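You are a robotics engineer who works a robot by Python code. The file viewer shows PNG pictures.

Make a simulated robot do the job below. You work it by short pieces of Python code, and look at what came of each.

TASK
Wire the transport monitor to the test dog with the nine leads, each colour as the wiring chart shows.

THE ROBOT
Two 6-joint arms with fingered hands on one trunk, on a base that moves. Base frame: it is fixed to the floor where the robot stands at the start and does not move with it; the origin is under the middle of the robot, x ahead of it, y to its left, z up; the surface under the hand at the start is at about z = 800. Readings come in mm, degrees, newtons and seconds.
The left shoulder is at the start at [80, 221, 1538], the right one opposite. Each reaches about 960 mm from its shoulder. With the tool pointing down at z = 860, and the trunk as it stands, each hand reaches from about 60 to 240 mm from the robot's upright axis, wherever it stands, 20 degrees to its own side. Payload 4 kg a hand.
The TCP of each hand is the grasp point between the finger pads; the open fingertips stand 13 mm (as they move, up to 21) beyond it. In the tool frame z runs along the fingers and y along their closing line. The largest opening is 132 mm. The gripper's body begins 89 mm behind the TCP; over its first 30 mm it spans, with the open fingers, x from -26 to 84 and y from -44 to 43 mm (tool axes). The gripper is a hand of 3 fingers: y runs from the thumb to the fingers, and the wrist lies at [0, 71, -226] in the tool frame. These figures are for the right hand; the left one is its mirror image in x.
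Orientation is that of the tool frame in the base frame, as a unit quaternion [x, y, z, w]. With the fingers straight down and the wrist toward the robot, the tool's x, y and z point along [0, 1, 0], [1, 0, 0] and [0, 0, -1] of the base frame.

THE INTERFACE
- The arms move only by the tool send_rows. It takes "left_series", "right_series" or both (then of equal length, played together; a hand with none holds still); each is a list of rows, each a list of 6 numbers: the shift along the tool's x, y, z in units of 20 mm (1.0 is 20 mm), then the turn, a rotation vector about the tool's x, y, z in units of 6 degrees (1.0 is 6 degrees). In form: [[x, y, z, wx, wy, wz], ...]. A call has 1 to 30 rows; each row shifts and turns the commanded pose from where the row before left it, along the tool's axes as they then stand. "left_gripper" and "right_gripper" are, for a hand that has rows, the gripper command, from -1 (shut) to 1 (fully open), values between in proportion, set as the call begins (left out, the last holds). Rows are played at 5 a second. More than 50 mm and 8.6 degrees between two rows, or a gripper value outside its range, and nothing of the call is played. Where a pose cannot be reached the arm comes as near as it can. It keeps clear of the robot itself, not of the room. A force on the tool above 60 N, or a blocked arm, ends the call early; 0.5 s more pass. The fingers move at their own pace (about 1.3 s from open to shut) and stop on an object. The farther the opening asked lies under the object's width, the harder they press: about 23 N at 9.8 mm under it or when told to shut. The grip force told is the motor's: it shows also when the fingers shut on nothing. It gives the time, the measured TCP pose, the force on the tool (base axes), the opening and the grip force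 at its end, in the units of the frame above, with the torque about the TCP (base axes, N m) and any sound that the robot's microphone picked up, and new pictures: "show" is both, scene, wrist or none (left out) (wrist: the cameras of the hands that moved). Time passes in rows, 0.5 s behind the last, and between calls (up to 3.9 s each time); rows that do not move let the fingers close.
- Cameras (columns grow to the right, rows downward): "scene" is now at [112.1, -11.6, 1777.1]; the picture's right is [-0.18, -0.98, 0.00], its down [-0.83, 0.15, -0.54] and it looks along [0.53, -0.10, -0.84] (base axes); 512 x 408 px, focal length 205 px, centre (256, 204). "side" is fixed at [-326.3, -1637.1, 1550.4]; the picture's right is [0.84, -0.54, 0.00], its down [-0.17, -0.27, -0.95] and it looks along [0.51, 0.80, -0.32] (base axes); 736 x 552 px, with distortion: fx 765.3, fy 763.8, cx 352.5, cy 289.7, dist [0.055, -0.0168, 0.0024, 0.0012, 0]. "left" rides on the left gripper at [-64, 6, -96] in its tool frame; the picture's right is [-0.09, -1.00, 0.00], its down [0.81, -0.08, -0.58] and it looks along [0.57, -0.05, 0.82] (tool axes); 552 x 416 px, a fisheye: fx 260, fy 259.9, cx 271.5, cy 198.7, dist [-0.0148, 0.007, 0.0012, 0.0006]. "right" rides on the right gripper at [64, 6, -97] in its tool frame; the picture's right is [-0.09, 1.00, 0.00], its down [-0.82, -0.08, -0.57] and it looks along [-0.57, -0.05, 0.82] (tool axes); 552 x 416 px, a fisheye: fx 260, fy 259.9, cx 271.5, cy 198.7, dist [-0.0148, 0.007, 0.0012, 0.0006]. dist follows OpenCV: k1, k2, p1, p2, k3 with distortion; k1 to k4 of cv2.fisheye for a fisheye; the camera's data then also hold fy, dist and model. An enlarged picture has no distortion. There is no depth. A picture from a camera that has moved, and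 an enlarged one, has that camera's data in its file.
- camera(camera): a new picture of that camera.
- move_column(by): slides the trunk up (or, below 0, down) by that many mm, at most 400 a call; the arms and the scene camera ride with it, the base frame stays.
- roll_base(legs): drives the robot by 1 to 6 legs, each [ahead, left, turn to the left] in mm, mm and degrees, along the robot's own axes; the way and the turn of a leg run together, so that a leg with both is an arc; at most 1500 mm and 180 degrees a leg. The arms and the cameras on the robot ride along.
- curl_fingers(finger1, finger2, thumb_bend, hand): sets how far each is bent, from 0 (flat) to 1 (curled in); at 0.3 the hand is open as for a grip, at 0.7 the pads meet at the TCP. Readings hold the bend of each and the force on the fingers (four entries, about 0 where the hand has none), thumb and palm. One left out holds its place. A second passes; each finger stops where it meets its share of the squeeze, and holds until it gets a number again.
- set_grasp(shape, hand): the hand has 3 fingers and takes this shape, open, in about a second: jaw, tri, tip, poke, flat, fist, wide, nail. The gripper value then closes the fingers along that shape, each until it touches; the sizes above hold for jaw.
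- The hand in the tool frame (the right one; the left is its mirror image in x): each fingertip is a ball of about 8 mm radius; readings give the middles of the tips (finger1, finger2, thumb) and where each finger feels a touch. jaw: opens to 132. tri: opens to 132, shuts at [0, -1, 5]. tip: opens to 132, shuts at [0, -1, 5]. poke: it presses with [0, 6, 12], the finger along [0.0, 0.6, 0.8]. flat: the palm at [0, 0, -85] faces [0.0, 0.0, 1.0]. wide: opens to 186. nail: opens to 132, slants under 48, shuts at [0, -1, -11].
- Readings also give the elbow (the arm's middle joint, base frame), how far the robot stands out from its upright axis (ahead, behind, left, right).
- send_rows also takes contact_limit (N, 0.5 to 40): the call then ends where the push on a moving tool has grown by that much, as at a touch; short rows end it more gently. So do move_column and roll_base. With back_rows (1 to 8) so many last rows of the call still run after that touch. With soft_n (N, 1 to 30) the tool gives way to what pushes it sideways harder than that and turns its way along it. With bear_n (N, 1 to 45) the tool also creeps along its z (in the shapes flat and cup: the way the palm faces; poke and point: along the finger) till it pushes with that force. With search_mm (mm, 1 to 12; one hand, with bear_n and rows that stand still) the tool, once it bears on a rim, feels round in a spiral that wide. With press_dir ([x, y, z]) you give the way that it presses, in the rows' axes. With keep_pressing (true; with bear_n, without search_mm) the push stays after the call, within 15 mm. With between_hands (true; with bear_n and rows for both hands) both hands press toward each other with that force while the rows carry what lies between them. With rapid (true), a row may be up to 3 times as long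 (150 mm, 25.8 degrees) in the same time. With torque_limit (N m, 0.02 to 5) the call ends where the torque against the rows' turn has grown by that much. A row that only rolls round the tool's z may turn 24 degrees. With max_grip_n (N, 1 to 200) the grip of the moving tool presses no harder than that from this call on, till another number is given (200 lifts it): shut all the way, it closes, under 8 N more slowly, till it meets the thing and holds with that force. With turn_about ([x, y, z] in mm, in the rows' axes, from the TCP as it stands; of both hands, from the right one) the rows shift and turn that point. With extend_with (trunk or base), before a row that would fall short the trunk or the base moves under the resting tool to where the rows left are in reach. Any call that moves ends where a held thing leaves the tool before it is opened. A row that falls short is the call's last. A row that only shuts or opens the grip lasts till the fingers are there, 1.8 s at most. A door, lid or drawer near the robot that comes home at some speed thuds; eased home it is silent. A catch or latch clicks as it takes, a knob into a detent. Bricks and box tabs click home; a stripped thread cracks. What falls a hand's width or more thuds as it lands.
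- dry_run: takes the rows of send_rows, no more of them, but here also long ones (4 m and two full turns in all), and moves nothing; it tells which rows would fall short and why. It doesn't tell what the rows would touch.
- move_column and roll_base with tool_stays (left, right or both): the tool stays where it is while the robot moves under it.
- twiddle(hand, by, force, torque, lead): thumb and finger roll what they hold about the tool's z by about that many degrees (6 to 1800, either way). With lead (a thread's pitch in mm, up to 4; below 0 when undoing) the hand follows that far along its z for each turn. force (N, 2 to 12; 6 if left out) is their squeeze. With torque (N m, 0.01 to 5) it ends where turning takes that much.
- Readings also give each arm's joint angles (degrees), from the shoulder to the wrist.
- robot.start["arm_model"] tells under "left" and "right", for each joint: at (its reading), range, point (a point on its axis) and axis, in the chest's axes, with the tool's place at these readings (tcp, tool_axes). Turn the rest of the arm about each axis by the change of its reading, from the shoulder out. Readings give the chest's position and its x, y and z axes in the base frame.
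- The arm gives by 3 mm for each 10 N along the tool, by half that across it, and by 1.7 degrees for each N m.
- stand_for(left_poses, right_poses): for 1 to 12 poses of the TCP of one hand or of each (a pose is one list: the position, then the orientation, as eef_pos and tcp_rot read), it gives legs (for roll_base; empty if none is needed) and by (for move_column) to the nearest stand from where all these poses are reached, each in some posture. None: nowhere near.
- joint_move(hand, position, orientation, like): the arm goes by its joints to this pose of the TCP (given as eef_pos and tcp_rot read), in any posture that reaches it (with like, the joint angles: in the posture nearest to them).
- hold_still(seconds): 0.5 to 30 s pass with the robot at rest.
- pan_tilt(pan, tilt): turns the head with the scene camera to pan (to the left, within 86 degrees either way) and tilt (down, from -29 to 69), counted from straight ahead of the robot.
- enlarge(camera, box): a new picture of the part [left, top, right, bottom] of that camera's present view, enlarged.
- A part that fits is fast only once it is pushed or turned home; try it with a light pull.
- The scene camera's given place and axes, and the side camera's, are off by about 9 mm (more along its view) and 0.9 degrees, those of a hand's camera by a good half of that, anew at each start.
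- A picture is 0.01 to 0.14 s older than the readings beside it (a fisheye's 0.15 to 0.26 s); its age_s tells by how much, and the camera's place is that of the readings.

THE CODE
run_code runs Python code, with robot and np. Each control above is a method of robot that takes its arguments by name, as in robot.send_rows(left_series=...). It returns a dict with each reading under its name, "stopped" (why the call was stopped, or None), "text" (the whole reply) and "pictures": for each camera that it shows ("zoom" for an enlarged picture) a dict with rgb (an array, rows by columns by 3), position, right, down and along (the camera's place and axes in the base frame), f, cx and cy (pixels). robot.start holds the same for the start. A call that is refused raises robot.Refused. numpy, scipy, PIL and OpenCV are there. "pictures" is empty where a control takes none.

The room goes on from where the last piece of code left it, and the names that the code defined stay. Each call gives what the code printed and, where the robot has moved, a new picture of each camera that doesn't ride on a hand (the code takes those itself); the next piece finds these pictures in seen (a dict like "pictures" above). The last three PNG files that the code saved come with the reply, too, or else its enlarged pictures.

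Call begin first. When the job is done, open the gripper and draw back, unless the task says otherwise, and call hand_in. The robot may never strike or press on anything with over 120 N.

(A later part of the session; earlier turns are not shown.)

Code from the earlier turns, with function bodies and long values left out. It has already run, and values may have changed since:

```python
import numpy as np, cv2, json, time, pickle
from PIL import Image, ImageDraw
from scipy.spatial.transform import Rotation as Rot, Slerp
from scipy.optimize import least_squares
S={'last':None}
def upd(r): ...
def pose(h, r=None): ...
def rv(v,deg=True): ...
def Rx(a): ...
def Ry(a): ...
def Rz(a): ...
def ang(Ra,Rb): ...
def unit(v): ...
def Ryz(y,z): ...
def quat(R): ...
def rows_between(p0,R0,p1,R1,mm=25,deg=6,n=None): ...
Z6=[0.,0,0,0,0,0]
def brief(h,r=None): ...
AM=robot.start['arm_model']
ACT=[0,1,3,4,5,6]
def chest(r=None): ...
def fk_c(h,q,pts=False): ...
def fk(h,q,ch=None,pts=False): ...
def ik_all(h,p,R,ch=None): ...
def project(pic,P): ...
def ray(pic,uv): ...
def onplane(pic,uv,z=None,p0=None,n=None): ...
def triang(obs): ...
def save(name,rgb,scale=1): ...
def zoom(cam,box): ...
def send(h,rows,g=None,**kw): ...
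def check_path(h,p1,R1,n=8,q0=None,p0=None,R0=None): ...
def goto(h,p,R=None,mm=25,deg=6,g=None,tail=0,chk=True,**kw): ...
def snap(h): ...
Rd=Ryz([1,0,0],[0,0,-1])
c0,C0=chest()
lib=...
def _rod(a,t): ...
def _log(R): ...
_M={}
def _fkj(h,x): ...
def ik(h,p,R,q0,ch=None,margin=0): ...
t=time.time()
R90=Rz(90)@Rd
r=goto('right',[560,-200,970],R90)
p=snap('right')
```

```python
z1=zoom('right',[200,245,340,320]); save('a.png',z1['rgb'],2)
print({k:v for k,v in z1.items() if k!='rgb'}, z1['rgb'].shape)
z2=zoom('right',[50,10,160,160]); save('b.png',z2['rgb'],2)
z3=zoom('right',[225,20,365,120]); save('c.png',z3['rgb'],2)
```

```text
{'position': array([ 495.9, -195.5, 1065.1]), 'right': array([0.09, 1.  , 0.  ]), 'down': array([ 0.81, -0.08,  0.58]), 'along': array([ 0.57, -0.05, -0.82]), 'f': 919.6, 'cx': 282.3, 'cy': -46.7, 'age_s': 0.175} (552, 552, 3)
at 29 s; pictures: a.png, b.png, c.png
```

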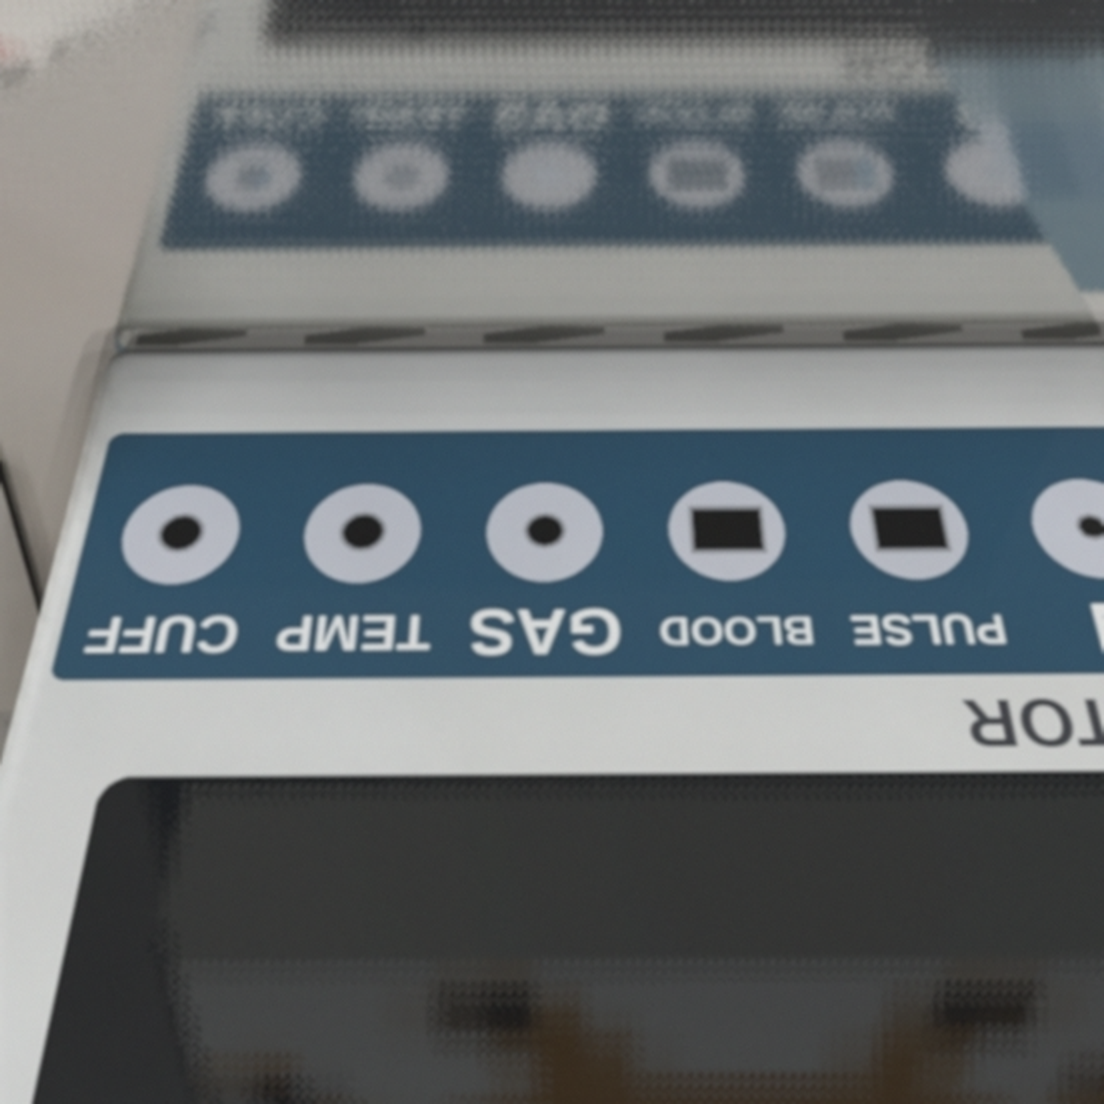

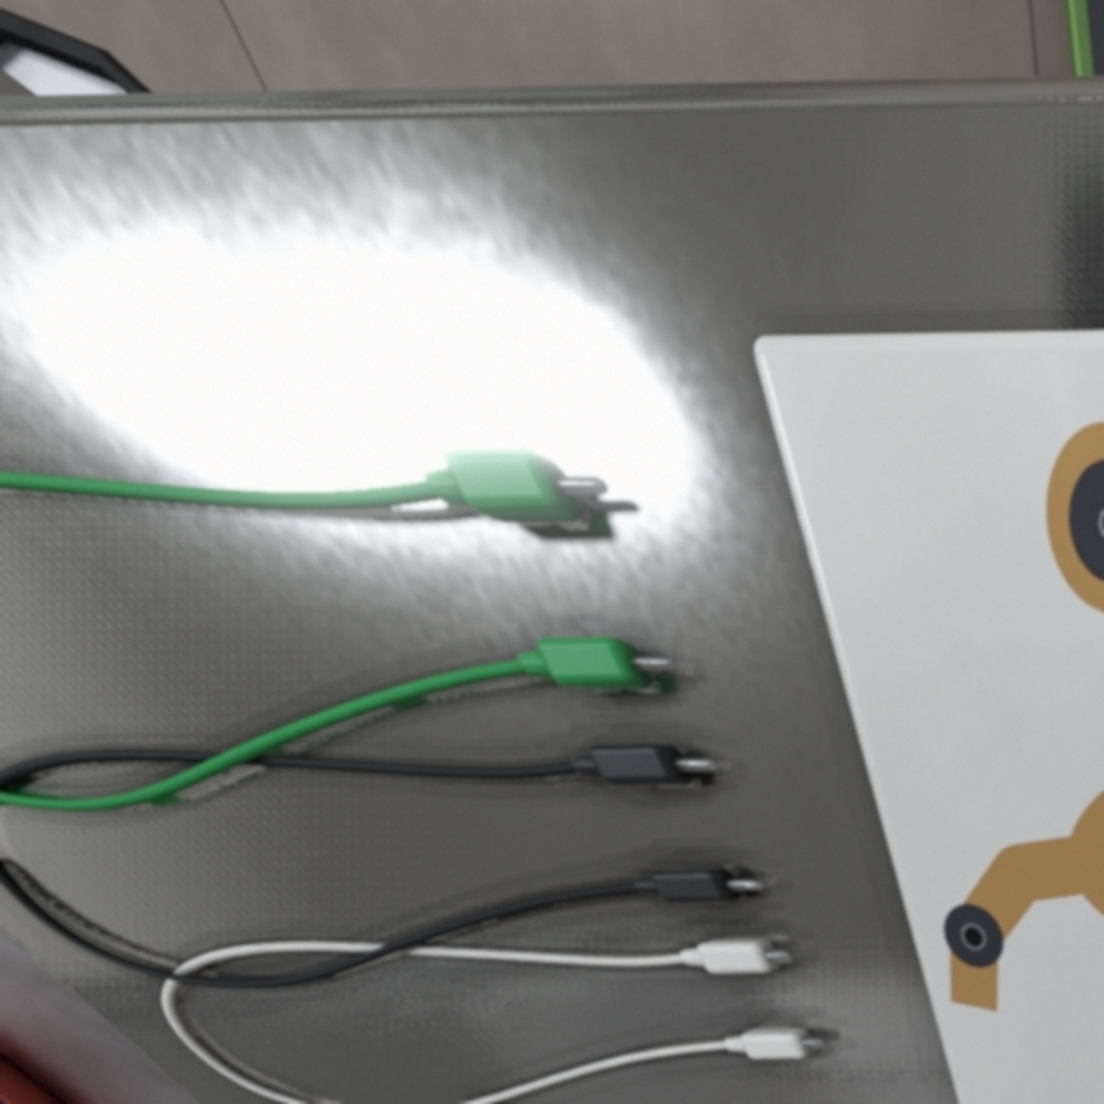

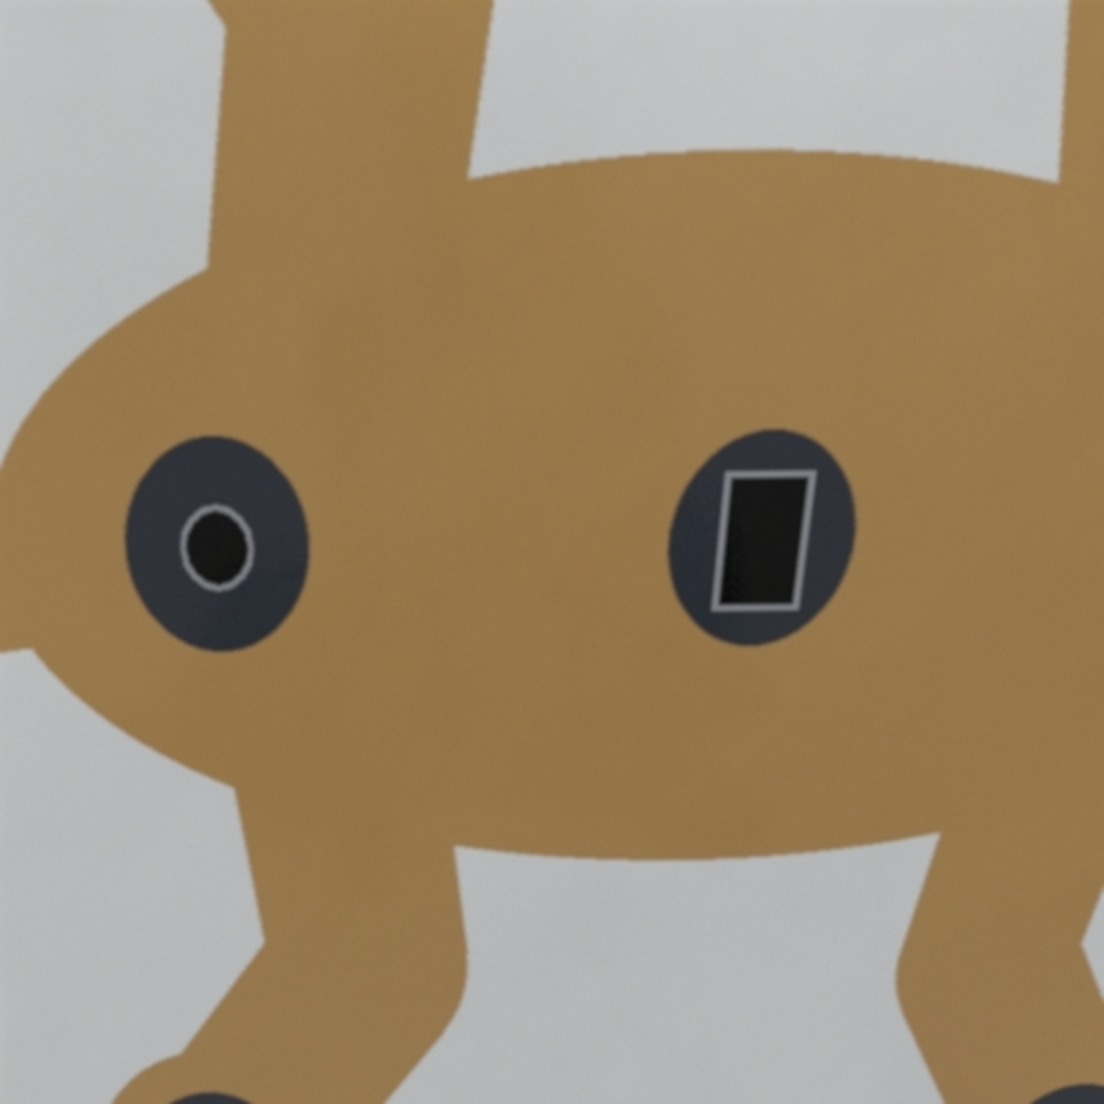

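```python
pA=p
t=time.time()
r=goto('right',[520,-60,980],R90); brief('right')
print(time.time()-t); t=time.time()
pB=snap('right'); save('a.png',pB['rgb'],2)
print(time.time()-t); t=time.time()
z1=zoom('right',[150,230,380,320]); save('b.png',z1['rgb'],2)
print(time.time()-t); t=time.time()
```

```text
right p [519.7 -61.5 980. ] y [0. 1. 0.] z [ 0.  0. -1.] F [-0.1, 0.5, -0.6] gap 131.9 gf 0.1 stop None q [-27.5, 17.5, 0.0, 81.5, -38.6, -114.3, -73.9]
4.00214147567749
3.2347185611724854
2.441661834716797
at 32 s; pictures: scene, side, a.png, b.png
```

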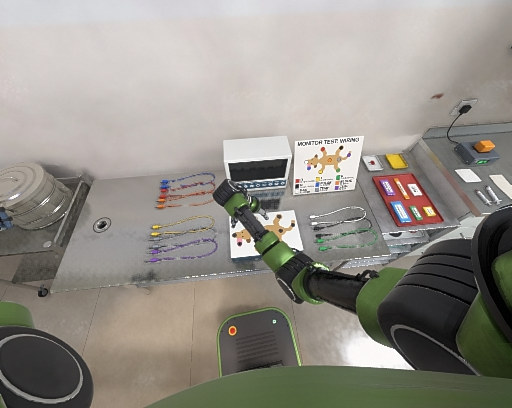

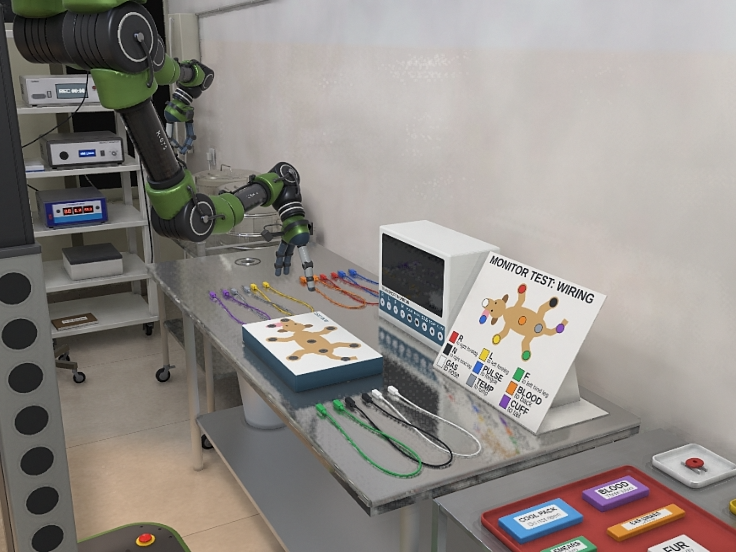

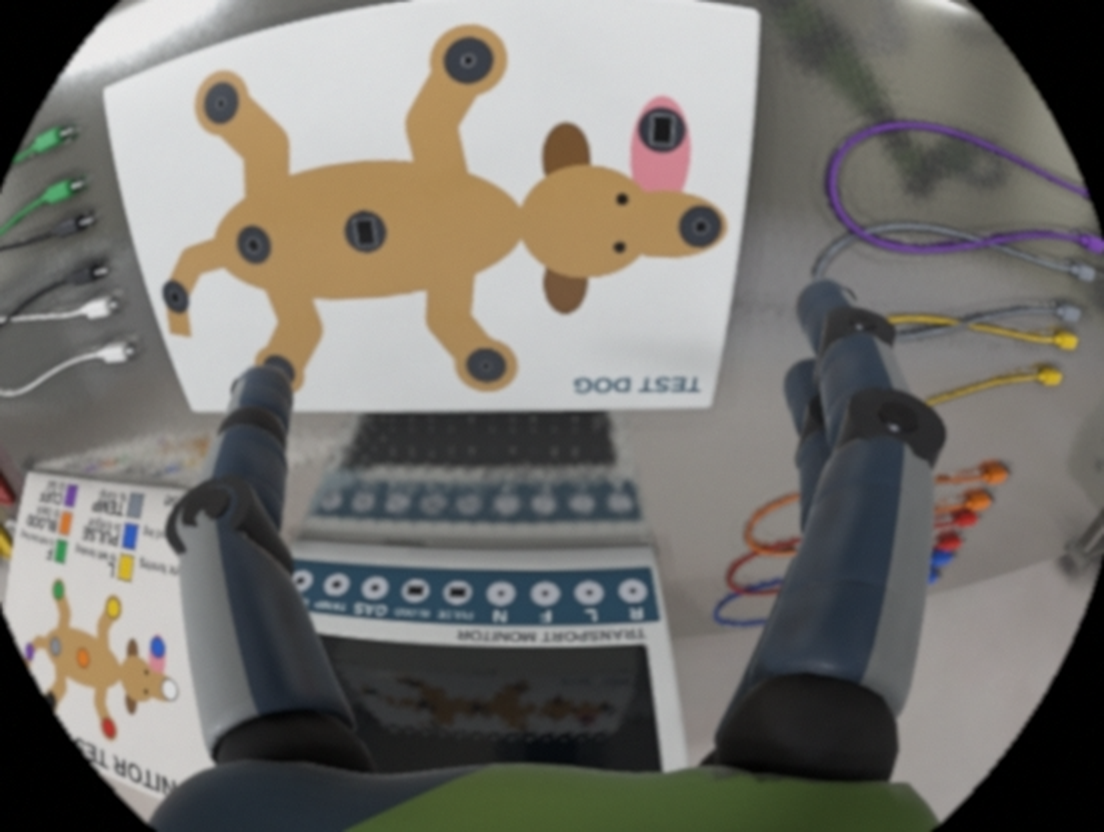

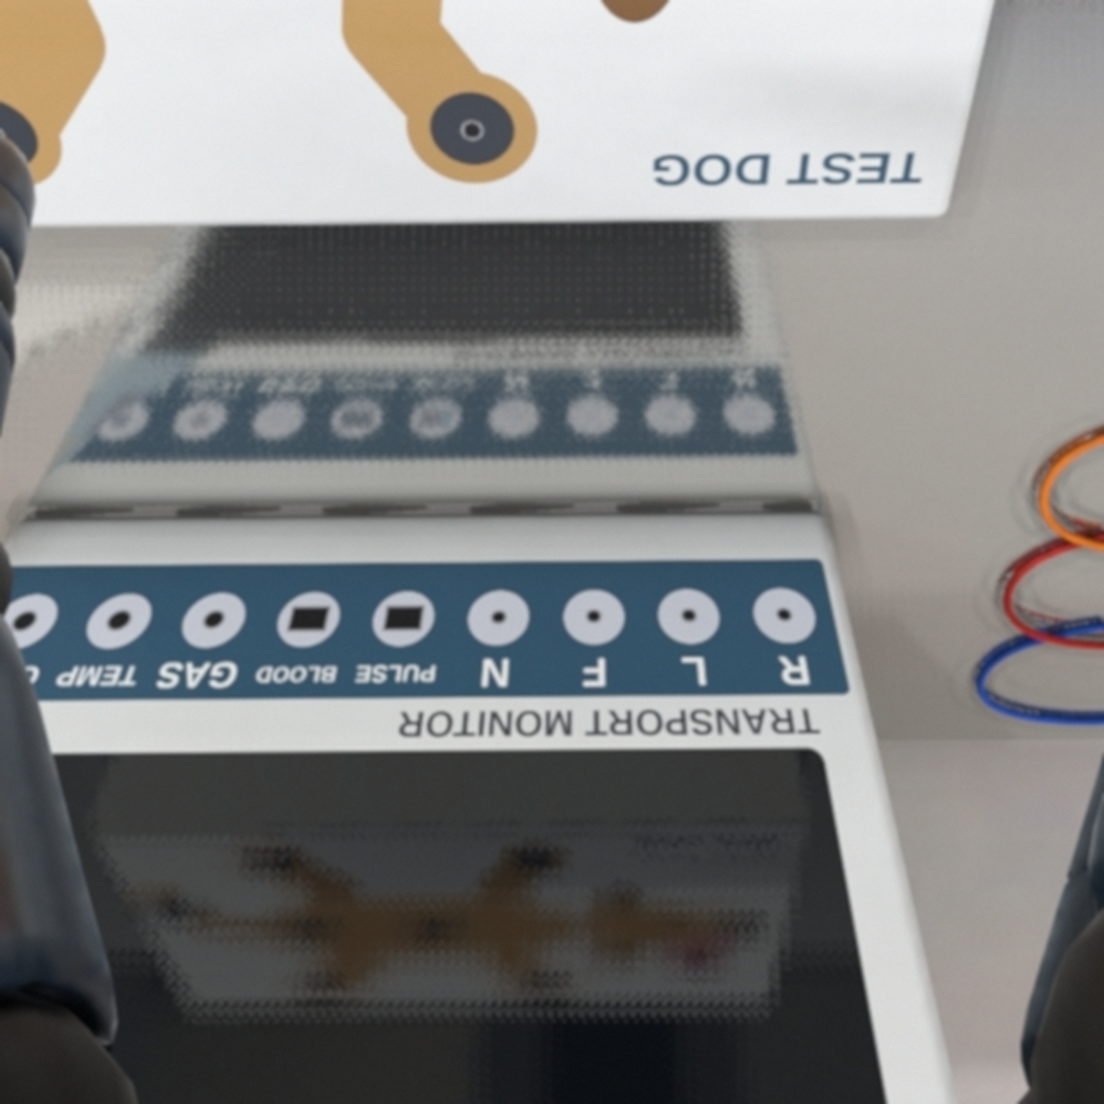

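```python
def h2(u,v): return ((u+0.5)/2-0.5,(v+0.5)/2-0.5)
DA={'TEMP':(503,118),'BLOOD':(657,120),'CUFF':(359,182),'R':(753,288),'PULSE':(929,77),'GAS':(945,170)}
DB={'TEMP':(254,245),'BLOOD':(365,232),'CUFF':(175,296),'R':(486,365),'PULSE':(662,130),'GAS':(701,227),'L':(468,60),'F':(221,103)}
DOG={}
for k in DA:
    DOG[k]=triang([(pA,h2(*DA[k])),(pB,h2(*DB[k]))])
zt=np.mean([v[2] for v in DOG.values()])
DOG['L']=onplane(pB,h2(*DB['L']),zt);DOG['F']=onplane(pB,h2(*DB['F']),zt);DOG['N']=onplane(pA,h2(498,285),zt)
for k,v in DOG.items(): print(k,v)
MA={'TEMP':(487,566),'GAS':(537,567),'BLOOD':(586,566),'PULSE':(635,564),'N':(682,562),'F':(727,559),'L':(770,555)}
MB={'TEMP':(336,584),'GAS':(375,587),'BLOOD':(415,590),'PULSE':(457,592),'N':(501,593),'F':(545,593),'L':(589,592)}
MON={k:triang([(pA,h2(*MA[k])),(pB,h2(*MB[k]))]) for k in MA}
d=(MON['L']-MON['TEMP'])/6
MON['CUFF']=MON['TEMP']-d; MON['R']=MON['L']+d
for k,v in MON.items(): print(k,v)
print(d)
print('plug', triang([(pA,h2(213,280)),(pB,h2(117,353))]),triang([(pA,h2(200,220)),(pB,h2(96,308))]),triang([(pA,h2(170,67)),(pB,h2(58,192))]))
```

```text
TEMP [ 511.71 -213.49  834.45]
BLOOD [ 516.86 -147.7   835.45]
CUFF [ 530.2  -282.73  834.2 ]
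R [600.01 -98.67 835.39]
PULSE [482.27  -2.98 836.55]
GAS [530.62  15.87 835.25]
L [443.67 -85.39 835.22]
F [ 433.37 -211.15  835.22]
N [ 589.37 -225.49  835.22]
TEMP [ 798.72 -264.1   839.79]
GAS [ 801.95 -228.06  839.75]
BLOOD [ 804.26 -192.73  840.25]
PULSE [ 806.03 -157.1   840.99]
N [ 810.54 -121.54  840.17]
F [813.29 -86.08 840.44]
L [814.53 -50.72 841.58]
CUFF [ 796.08 -299.66  839.49]
R [817.17 -15.15 841.87]
[ 2.64 35.56  0.3 ]
plug [ 577.02 -416.28  790.85] [ 532.83 -402.45  802.52] [ 437.57 -396.34  803.98]
at 32 s; pictures: none, as the robot has not moved
```

```python
lib = r'''
def ortho(pic,c,ex,ey,w,hh,res):
    nx=int(round(w/res));ny=int(round(hh/res))
    X,Y=np.meshgrid((np.arange(nx)-(nx-1)/2)*res,(np.arange(ny)-(ny-1)/2)*res)
    P=np.array(c)+X.reshape(-1,1)*np.array(ex)+Y.reshape(-1,1)*np.array(ey)
    uv=project(pic,P).astype(np.float32)
    bad=((P-pic['position'])@pic['along'])<=0
    if pic.get('model')!='fisheye': uv[bad]=-10
    return cv2.remap(pic['rgb'],uv[:,0].reshape(ny,nx),uv[:,1].reshape(ny,nx),cv2.INTER_CUBIC)
def find_disc(pic,c,n,kind,rad,search=9):
    n=unit(n); ex=unit(np.cross(n,[1,0,0] if abs(n[2])>0.7 else [0,0,1])); ey=np.cross(n,ex)
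    res=0.25; W=2*(rad+search+4)
    uv=project(pic,c)[0]; H_,W_=pic['rgb'].shape[:2]
    if not(8<uv[0]<W_-8 and 8<uv[1]<H_-8): return None
    im=ortho(pic,c,ex,ey,W,W,res).astype(np.float32)
    g=im[...,0] if kind=='mon' else -im[...,0]
    N=int((rad+2.5)/res); yy,xx=np.mgrid[-N:N+1,-N:N+1]; rr=np.hypot(xx,yy)*res
    a=((rr<rad-0.3)&(rr>rad-2)).astype(np.float32); b=((rr>rad+0.3)&(rr<rad+2.3)).astype(np.float32)
    T=a/a.sum()-b/b.sum()
    M=cv2.matchTemplate(g,T,cv2.TM_CCORR); _,mx,_,loc=cv2.minMaxLoc(M)
    c0=np.array(loc,float)+N
    th=np.linspace(0,2*np.pi,72,endpoint=False); rs=np.arange(rad-2.5,rad+2.51,0.1)
    gs=cv2.GaussianBlur(g,(0,0),1.5)
    for it in range(2):
        X=(c0[0]+np.outer(np.cos(th),rs)/res).astype(np.float32);Y=(c0[1]+np.outer(np.sin(th),rs)/res).astype(np.float32)
        pr=cv2.remap(gs,X,Y,cv2.INTER_LINEAR); gr=-np.gradient(pr,axis=1)
        w=np.maximum(gr-0.5*gr.max(1,keepdims=True),0)+1e-9
        re=(w*rs).sum(1)/w.sum(1)
        A=np.c_[np.ones(72),np.cos(th),np.sin(th),np.cos(2*th),np.sin(2*th)]
        s=least_squares(lambda x:A@x-re,[rad,0,0,0,0],loss='soft_l1',f_scale=0.15).x
        c0=c0+s[1:3]/res
    rms=np.sqrt(np.mean((A@s-re)**2))
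    off=(c0-(im.shape[0]-1)/2)*res
    P=np.array(c)+off[0]*ex+off[1]*ey
    return dict(P=P,uv=project(pic,P)[0],r=s[0],rms=rms,con=mx,ell=np.hypot(s[3],s[4]))
'''
open('lib4.py','w').write(lib); exec(lib)
nM=unit([-1,0.074,0.0])
for pic in [pA,pB]:
    for k in DOG:
        d=find_disc(pic,DOG[k],[0,0,1],'dog',11)
        if d: print('dog',k,d['P'],round(d['r'],2),round(d['rms'],2),round(d['con']),round(d['ell'],2))
    for k in MON:
        d=find_disc(pic,MON[k],nM,'mon',11.5)
        if d: print('mon',k,d['P'],round(d['r'],2),round(d['rms'],2),round(d['con']),round(d['ell'],2))
poses=[([520,-120,930],Ry(-25)@R90),([620,-150,930],Ry(-40)@R90),([640,-130,920],Rz(25)@Ry(-35)@R90),([600,-200,940],Rz(35)@Ry(-15)@R90),([480,-180,930],Rz(45)@R90),([450,-150,950],Ry(15)@R90),([500,-260,950],Rz(-10)@Rx(20)@R90),([560,-230,930],Rz(-15)@Ry(-25)@Rx(15)@R90)]
q=S['last']['right_joint angles']
for P,R in poses:
    q,e=ik('right',np.array(P,float),R,q); print(P,q,round(e,1))
```

```text
dog TEMP [ 510.85 -213.88  834.45] 10.89 0.06 78 0.04
dog BLOOD [ 516.21 -148.2   835.45] 10.96 0.06 76 0.03
dog CUFF [ 529.76 -282.85  834.2 ] 10.99 0.11 88 0.07
dog R [599.64 -99.02 835.39] 10.86 0.09 63 0.07
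dog PULSE [481.57  -3.68 836.55] 10.83 0.09 77 0.17
dog GAS [529.78  16.24 835.25] 11.07 0.09 62 0.08
dog N [ 589.24 -225.59  835.22] 10.96 0.1 68 0.01
mon TEMP [ 798.73 -263.88  839.5 ] 11.56 0.1 53 0.09
mon GAS [ 801.94 -228.17  839.35] 11.64 0.08 53 0.06
mon BLOOD [ 804.27 -192.53  839.8 ] 11.83 0.09 51 0.09
mon PULSE [ 806.03 -157.03  840.72] 11.84 0.09 49 0.04
mon N [ 810.56 -121.19  839.6 ] 11.64 0.08 51 0.14
mon F [813.33 -85.49 839.77] 11.65 0.08 49 0.1
mon L [814.52 -50.88 840.92] 11.57 0.12 48 0.04
mon CUFF [ 796.09 -299.56  839.22] 11.67 0.09 51 0.07
mon R [817.1  -16.01 840.82] 11.68 1.0 4 0.37
dog TEMP [ 512.33 -213.65  834.45] 10.8 0.04 66 0.03
dog BLOOD [ 517.52 -147.59  835.45] 10.94 0.07 74 0.05
dog CUFF [ 531.24 -282.74  834.2 ] 10.77 0.14 70 0.17
dog R [600.8  -98.78 835.39] 10.79 0.06 62 0.02
dog PULSE [482.88  -2.83 836.55] 10.86 0.09 101 0.13
dog GAS [531.2   15.93 835.25] 11.02 0.12 80 0.06
dog L [443.66 -85.41 835.22] 10.84 0.05 86 0.03
dog F [ 433.16 -211.39  835.22] 10.83 0.04 68 0.04
dog N [ 591.64 -226.44  835.22] 11.83 0.57 36 0.67
mon TEMP [ 798.75 -263.7   840.4 ] 11.75 0.11 51 0.11
mon GAS [ 801.92 -228.45  840.18] 11.67 0.1 52 0.09
mon BLOOD [ 804.26 -192.66  840.65] 11.94 0.09 50 0.17
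mon PULSE [ 806.05 -156.89  841.4 ] 11.9 0.11 50 0.13
mon N [ 810.51 -121.88  840.42] 11.58 0.11 52 0.05
mon F [813.28 -86.2  840.47] 11.59 0.09 53 0.06
mon L [814.51 -51.04 841.54] 11.51 0.13 52 0.06
mon CUFF [ 796.2  -298.14  839.31] 10.85 0.21 37 0.79
mon R [817.13 -15.63 841.76] 11.54 0.12 54 0.07
[520, -120, 930] [-26.19   0.79   0.    90.56 -45.97 -90.57 -55.41] 0.0
[620, -150, 930] [-19.49   7.02   0.    77.84 -53.82 -72.47 -43.96] 0.0
[640, -130, 920] [-13.44   7.85   0.    77.12 -43.17 -52.27 -71.37] 0.0
[600, -200, 940] [  -5.81    8.32    0.     85.44  -31.03  -64.11 -107.4 ] 0.1
[480, -180, 930] [ -14.3    -2.9     0.     98.1   -34.84  -75.11 -117.62] 0.0
[450, -150, 950] [ -17.86   10.39    0.     84.16  -37.61 -115.    -88.46] 6.3
[500, -260, 950] [  6.92   6.35   0.    92.6  -20.22 -99.51 -90.21] 0.0
[560, -230, 930] [ -3.7    1.1    0.    91.8  -32.12 -79.34 -63.44] 0.0
at 32 s; pictures: none, as the robot has not moved
```

```python
poses[5]=([470,-170,940],Ry(8)@Rz(10)@R90)
views=[('right',pA),('right',pB)]
for P,R in poses:
    r=goto('right',P,R,tail=3); 
    views.append(('right',snap('right')))
    print(pose('right')[0]-P, round(ang(pose('right')[1],R),2), r['robot x, y, heading'], r['chest position'])
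Image.fromarray(np.vstack([np.hstack([v[1]['rgb'] for v in views[2:6]]),np.hstack([v[1]['rgb'] for v in views[6:10]])])).resize((1656,624)).save('a.png')
```

```text
[1.  0.5 1.3] 0.34 [1.4, 2.1, -0.2] [3.6, 3.3, 1538.2]
[ 0.4 -0.2  0.2] 0.4 [1.4, 2.1, -0.2] [3.5, 3.0, 1538.2]
[-1.1  0.7 -1.4] 0.34 [1.4, 2.1, -0.2] [3.2, 2.1, 1538.1]
[ 1.4 -0.6  0. ] 0.32 [1.4, 2.1, -0.2] [3.2, 1.9, 1538.1]
[-1.2 -0.3  0.2] 0.26 [1.4, 2.1, -0.2] [3.2, 2.0, 1538.1]
[ 1.1 -0.4  0.4] 0.33 [1.4, 2.1, -0.2] [2.9, 2.1, 1538.1]
[-0.1  0.9 -0.2] 0.33 [1.4, 2.1, -0.2] [3.0, 2.0, 1538.1]
[ 0.1 -0.5  0.1] 0.39 [1.4, 2.1, -0.2] [3.0, 1.8, 1538.1]
at 45 s; pictures: scene, side, a.png
```

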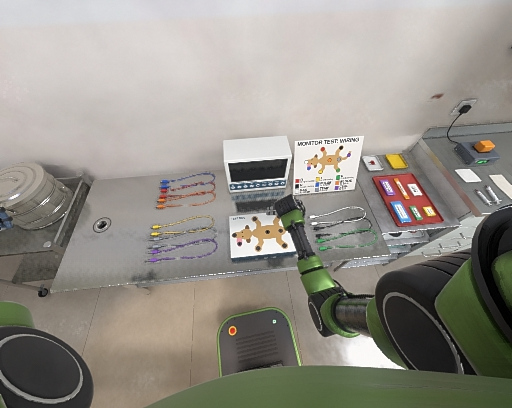

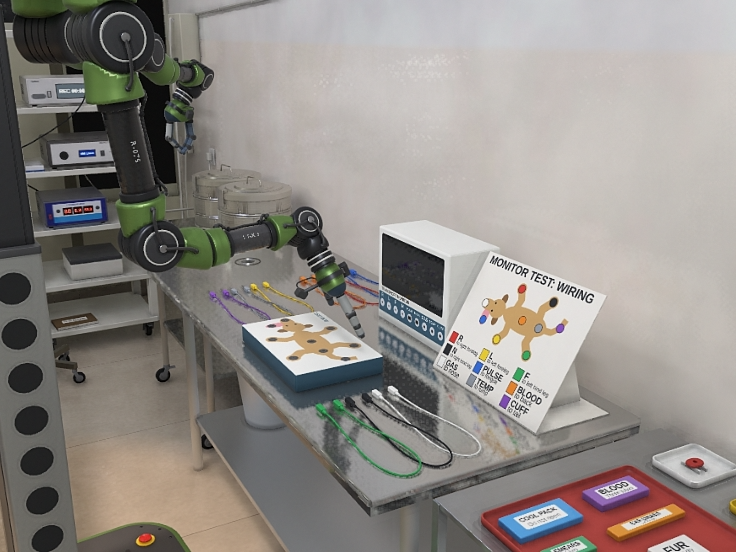

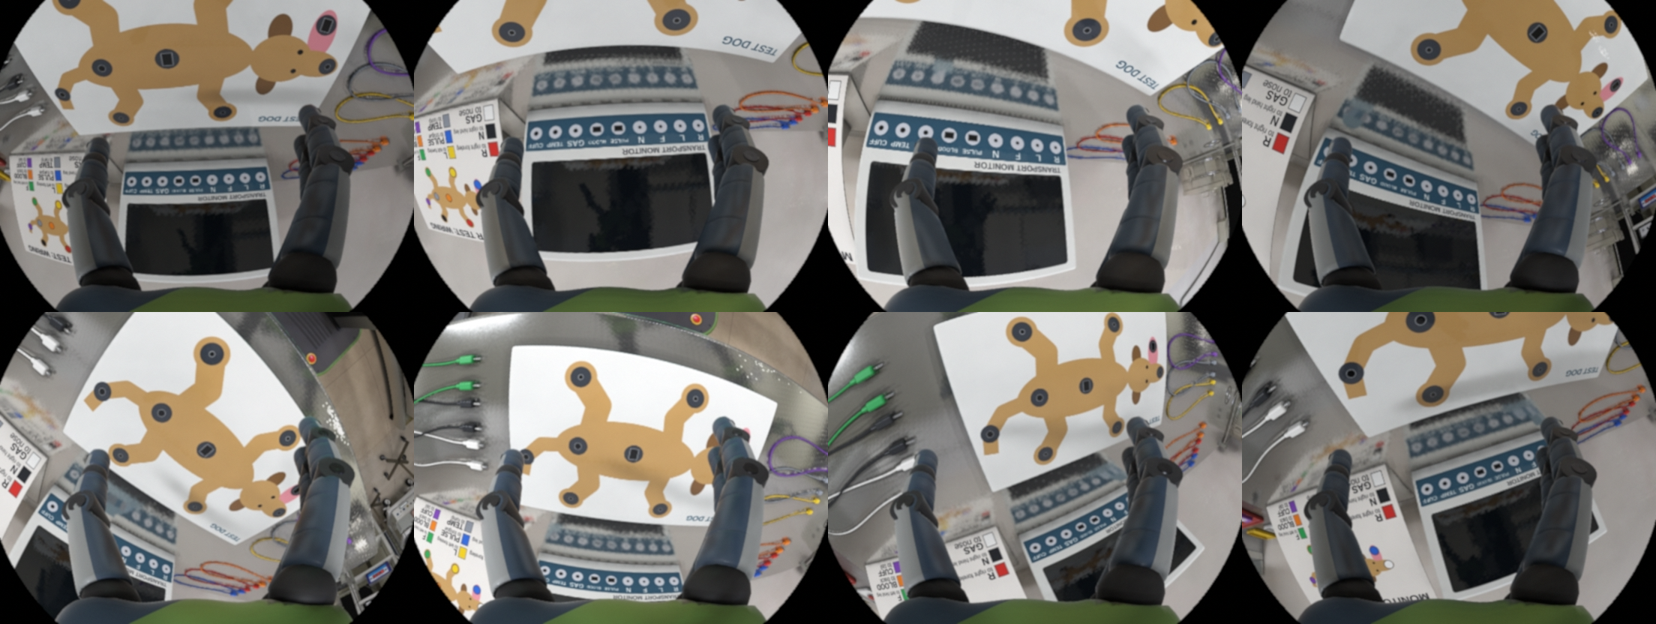

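```python
lib = r'''
CAL={'right':np.zeros(6),'left':np.zeros(6)}
def camR(pic): return np.c_[pic['right'],pic['down'],pic['along']]
def corr(pic,x,x2=None):
    R=camR(pic); o=dict(pic); pos=np.array(pic['position'])+R@x[:3]; R=R@_rod(unit(x[3:]+1e-12),np.radians(np.linalg.norm(x[3:])))
    if x2 is not None:
        pos=pos+x2[:3]; R=_rod(unit(x2[3:]+1e-12),np.radians(np.linalg.norm(x2[3:])))@R
    o['position']=pos;o['right'],o['down'],o['along']=R.T
    return o
NAMES=['R','L','F','N','PULSE','BLOOD','GAS','TEMP','CUFF']
def detect_all(pic,search=7):
    out={}
    for k in NAMES:
        d=find_disc(pic,DOG[k],[0,0,1],'dog',10.9,search)
        if d and d['rms']<0.2 and abs(d['r']-10.9)<0.5 and d['ell']<0.3 and d['con']>30: out['d'+k]=d
        d=find_disc(pic,MON[k],nM,'mon',11.6,search)
        if d and d['rms']<0.2 and abs(d['r']-11.6)<0.5 and d['ell']<0.3 and d['con']>25: out['m'+k]=d
    return out
def bundle(views,sp=0.5,sr=0.1):
    obs=[detect_all(corr(p,CAL[h])) for h,p in views]
    keys=['d'+k for k in NAMES]+['m'+k for k in NAMES]
    P0=np.array([DOG[k] for k in NAMES]+[MON[k] for k in NAMES])
    nv=len(views)
    idx=[[keys.index(k) for k in o] for o in obs]; uvs=[np.array([d['uv'] for d in o.values()]) for o in obs]
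    def f(x):
        c={'right':x[:6],'left':x[6:12]};P=x[12:66].reshape(18,3);V=x[66:].reshape(nv,6);res=[]
        for i,(h,p) in enumerate(views):
            if len(idx[i]): res.append(((project(corr(p,c[h],V[i]),P[idx[i]])-uvs[i])/0.15).ravel())
        res.append((V/np.array([sp]*3+[sr]*3)).ravel()); res.append(x[:12]/np.array(([4]*3+[0.5]*3)*2))
        return np.concatenate(res)
    s=least_squares(f,np.r_[CAL['right'],CAL['left'],P0.ravel(),np.zeros(6*nv)],loss='soft_l1',f_scale=2)
    x=s.x; cov=np.linalg.inv(s.jac.T@s.jac); sdv=np.sqrt(np.diag(cov))
    print('n obs',[len(o) for o in obs],'rms',np.sqrt(np.mean(s.fun**2)))
    print('cal',x[:12],'sd',sdv[:12]); print(x[66:].reshape(nv,6))
    CAL['right']=x[:6];CAL['left']=x[6:12];P=x[12:66].reshape(18,3)
    for i,k in enumerate(NAMES): DOG[k]=P[i];MON[k]=P[9+i]; print(k,P[i],P[9+i])
'''
open('lib5.py','w').write(lib); exec(lib)
bundle(views); bundle(views)
print(np.linalg.norm(np.diff([MON[k] for k in NAMES],axis=0),axis=1))
```

```text
n obs [15, 16, 16, 11, 9, 13, 13, 14, 16, 10] rms 0.467024068278628
cal [ 1.46  0.97 -4.62  0.19 -0.11  0.28  0.   -0.    0.   -0.   -0.    0.  ] sd [0.55 0.58 0.66 0.1  0.08 0.1  4.   4.   4.   0.5  0.5  0.5 ]
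[[-0.67  0.91 -0.11 -0.05  0.03 -0.02]
 [-0.49 -1.43  0.82 -0.06  0.11  0.01]
 [-0.99  0.61 -0.42  0.04 -0.03 -0.01]
 [ 0.44 -0.68  0.17 -0.08 -0.15 -0.01]
 [ 0.27  0.31 -0.22  0.01  0.03  0.08]
 [ 0.04 -1.05 -0.09  0.06 -0.02 -0.01]
 [-0.03  0.34 -0.04 -0.01 -0.02  0.09]
 [ 0.96  0.41 -0.98  0.05  0.1  -0.16]
 [ 0.34 -0.41  0.26  0.04 -0.02  0.01]
 [ 0.02  0.3   0.56 -0.03  0.02 -0.03]]
R [595.13 -98.54 843.37] [809.82 -17.45 847.97]
L [440.26 -84.65 843.53] [806.56 -52.47 848.04]
F [ 429.3  -208.93  843.63] [803.65 -87.01 847.97]
N [ 584.15 -222.78  843.45] [ 800.36 -122.01  848.06]
PULSE [479.54  -3.06 843.54] [ 797.19 -156.78  848.11]
BLOOD [ 512.89 -146.36  843.57] [ 794.01 -191.54  848.14]
GAS [527.08  14.87 843.58] [ 790.92 -226.32  848.16]
TEMP [ 507.21 -210.81  843.56] [ 788.08 -261.11  848.06]
CUFF [ 525.34 -278.32  843.53] [ 784.89 -295.8   848.09]
n obs [15, 16, 16, 11, 9, 13, 13, 14, 16, 10] rms 0.4673696849541135
cal [ 1.46  0.97 -4.61  0.19 -0.11  0.28 -0.    0.    0.    0.    0.   -0.  ] sd [0.55 0.58 0.66 0.1  0.08 0.1  4.   4.   4.   0.5  0.5  0.5 ]
[[-0.67  0.92 -0.11 -0.05  0.03 -0.02]
 [-0.49 -1.43  0.82 -0.06  0.11  0.01]
 [-0.99  0.61 -0.42  0.04 -0.03 -0.01]
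 [ 0.44 -0.68  0.18 -0.08 -0.14 -0.01]
 [ 0.27  0.3  -0.22  0.02  0.03  0.08]
 [ 0.04 -1.05 -0.09  0.06 -0.02 -0.01]
 [-0.03  0.34 -0.03 -0.01 -0.02  0.09]
 [ 0.96  0.41 -0.98  0.05  0.1  -0.16]
 [ 0.34 -0.41  0.25  0.04 -0.02  0.01]
 [ 0.02  0.3   0.56 -0.03  0.03 -0.03]]
R [595.13 -98.54 843.37] [809.82 -17.45 847.96]
L [440.26 -84.64 843.53] [806.55 -52.47 848.03]
F [ 429.3  -208.92  843.62] [803.64 -87.01 847.97]
N [ 584.15 -222.78  843.44] [ 800.35 -122.01  848.06]
PULSE [479.54  -3.06 843.53] [ 797.19 -156.78  848.11]
BLOOD [ 512.89 -146.36  843.56] [ 794.01 -191.54  848.14]
GAS [527.07  14.87 843.59] [ 790.92 -226.32  848.15]
TEMP [ 507.21 -210.81  843.55] [ 788.09 -261.12  848.05]
CUFF [ 525.34 -278.32  843.52] [ 784.9  -295.8   848.08]
[35.17 34.66 35.16 34.91 34.9  34.92 34.91 34.83]
at 45 s; pictures: none, as the robot has not moved
```

```python
EY=unit((MON['R']-MON['CUFF'])*[1,1,0]); EX=np.cross(EY,[0,0,1]); EZ=np.array([0,0,1.]); nM=-EX
W=np.c_[EX,EY,EZ]; print(W)
def csnap(h): return corr(snap(h),CAL[h])
def czoom(h,box): return corr(zoom(h,box),CAL[h])
def zoom_at(h,pic,P,half):
    u,v=project(pic,P)[0]
    return czoom(h,[max(0,u-half),max(0,v-half),min(552,u+half),min(416,v+half)])
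R180=Rz(180)@Rd
Rv=Rz(150)@Rd
print(check_path('right',np.array([500,-390,900.]),Rz(60)@R90))
r=goto('right',[500,-330,960],Rz(30)@R90)
r=goto('right',[490,-390,900],Rz(60)@R90,tail=3); brief('right')
p1=csnap('right'); save('a.png',p1['rgb'],2)
z1=zoom_at('right',p1,[440,-385,806],50); save('b.png',z1['rgb'],2)
z2=zoom_at('right',p1,[530,-395,806],50); save('c.png',z2['rgb'],2)
```

```text
[[ 1.    0.09  0.  ]
 [-0.09  1.    0.  ]
 [ 0.   -0.    1.  ]]
(array([  20.3 ,    0.78,    0.  ,   89.08,   -8.07,  -50.6 , -167.41]), np.float64(0.006864260642414284), np.float64(12.846640567573075))
right p [ 488.4 -390.5  899.8] y [-0.86  0.5  -0.01] z [ 0. -0. -1.] F [-0.2, 0.0, -0.6] gap 131.9 gf 0.1 stop None q [21.2, -1.7, 0.0, 91.8, -7.7, -50.3, -168.3]
at 50 s; pictures: scene, side, a.png, b.png, c.png
```

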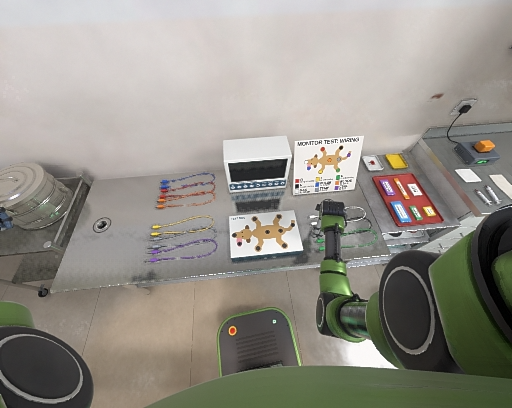

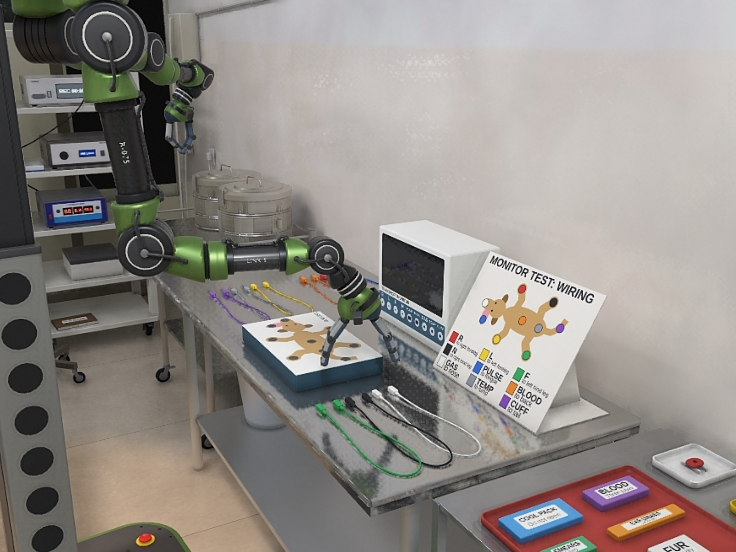

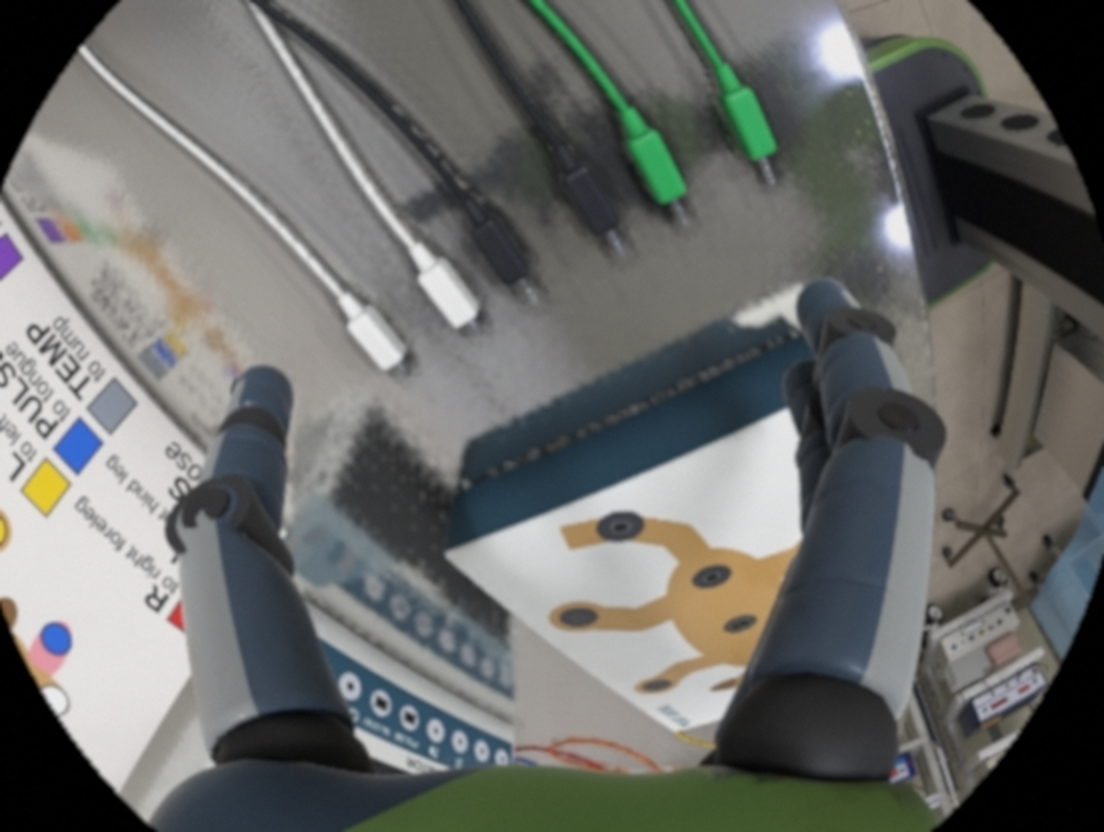

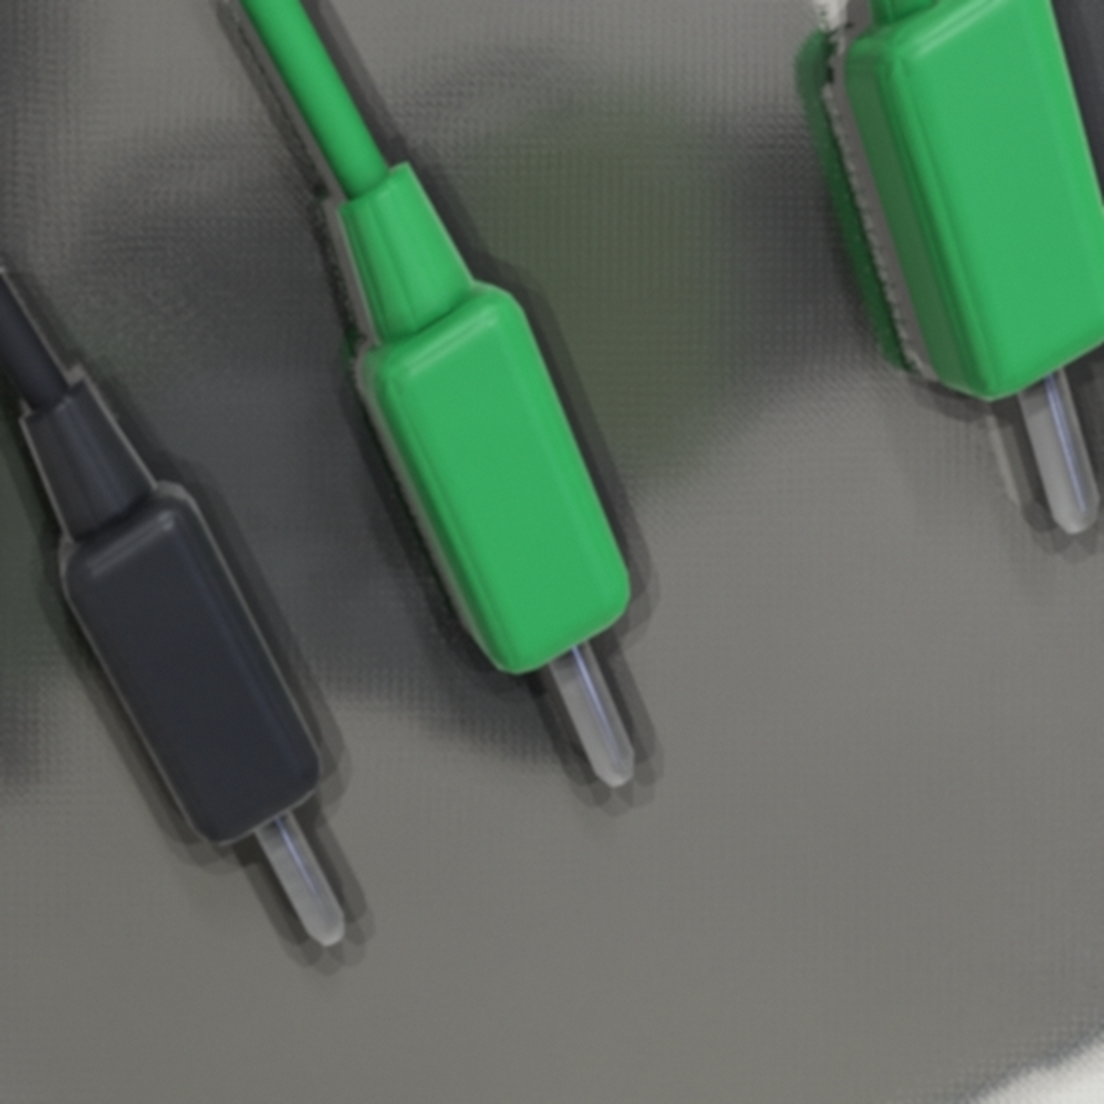

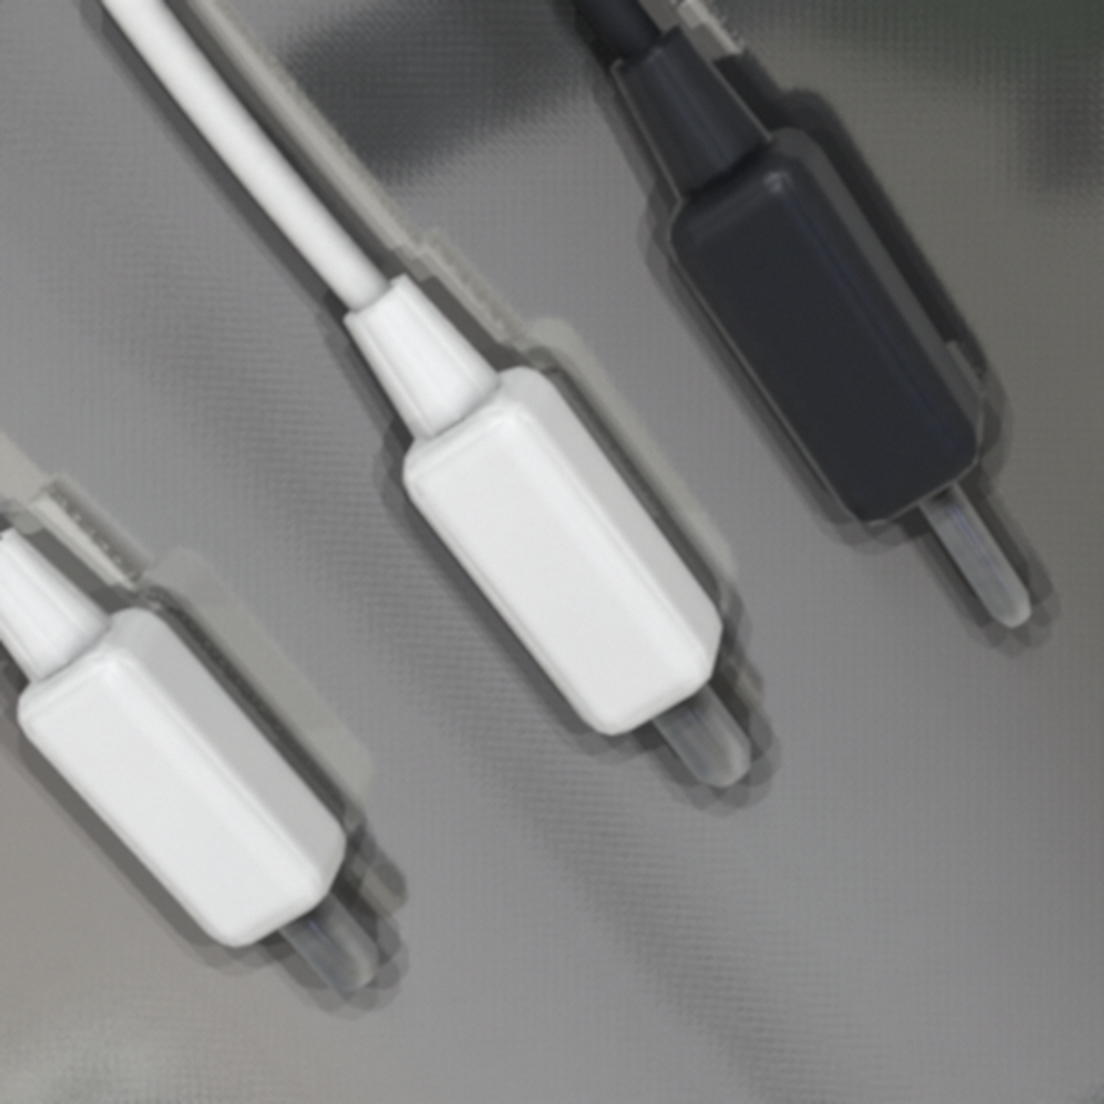

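```python
lib = r'''
def w2b(p): return W@np.array(p,float)
def b2w(p): return W.T@np.array(p,float)
def topview(pic,cw,z,w,hh,res,grid=10,lab=2):
    # work-frame top view: right = -EY, up = +EX ; cw=(x,y) in the work frame
    im=Image.fromarray(ortho(pic,w2b([cw[0],cw[1],z]),-EY,-EX,w,hh,res)); d=ImageDraw.Draw(im,'RGBA')
    if grid:
        for y in np.arange(np.ceil((cw[1]-w/2)/grid)*grid,cw[1]+w/2,grid):
            u=(cw[1]-y)/res+(im.width-1)/2; m=int(round(y/grid))%lab==0
            d.line([u,0,u,im.height],fill=(0,255,255,90 if m else 40))
            if m: d.text((u+2,2),'%d'%y,fill=(255,255,0,255))
        for x in np.arange(np.ceil((cw[0]-hh/2)/grid)*grid,cw[0]+hh/2,grid):
            v=(cw[0]-x)/res+(im.height-1)/2; m=int(round(x/grid))%lab==0
            d.line([0,v,im.width,v],fill=(0,255,255,90 if m else 40))
            if m: d.text((2,v+1),'%d'%x,fill=(255,255,0,255))
    return im
def hcat(ims):
    ims=[Image.fromarray(i) if isinstance(i,np.ndarray) else i for i in ims]
    o=Image.new('RGB',(sum(i.width for i in ims),max(i.height for i in ims)));x=0
    for i in ims: o.paste(i,(x,0));x+=i.width
    return o
def vcat(ims):
    ims=[Image.fromarray(i) if isinstance(i,np.ndarray) else i for i in ims]
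    o=Image.new('RGB',(max(i.width for i in ims),sum(i.height for i in ims)));y=0
    for i in ims: o.paste(i,(0,y));y+=i.height
    return o
'''
open('lib6.py','w').write(lib); exec(lib)
for k in NAMES: print(k,b2w(DOG[k]),b2w(MON[k]))
r=goto('right',[430,-350,900],Rz(0)@R90,tail=3); brief('right')
p2=csnap('right')
z3=zoom_at('right',p2,[440,-385,806],50); save('b.png',z3['rgb'],2)
c=b2w([440,-385,806])
hcat([topview(z,c,806,80,80,0.125,5) for z in [z1,z3]]).save('a.png')
```

```text
R [601.55 -45.08 843.37] [808.15  54.84 847.96]
L [446.05 -45.05 843.53] [808.02  19.67 848.03]
F [ 446.22 -169.81  843.62] [808.2  -14.99 847.97]
N [ 601.69 -169.8   843.44] [808.04 -50.15 848.06]
PULSE [477.9   39.72 843.53] [807.99 -85.06 848.11]
BLOOD [ 523.9  -100.04  843.56] [ 807.93 -119.97  848.14]
GAS [523.65  61.82 843.59] [ 807.95 -154.89  848.15]
TEMP [ 523.99 -164.74  843.55] [ 808.23 -189.8   848.05]
CUFF [ 548.06 -230.36  843.52] [ 808.15 -224.63  848.08]
right p [ 430.5 -351.7  900.8] y [-0.  1. -0.] z [-0. -0. -1.] F [-0.3, -0.7, -0.1] gap 131.9 gf 0.2 stop None q [9.7, -4.1, 0.0, 94.5, -39.7, -83.9, -98.1]
at 53 s; pictures: scene, side, b.png, a.png
```

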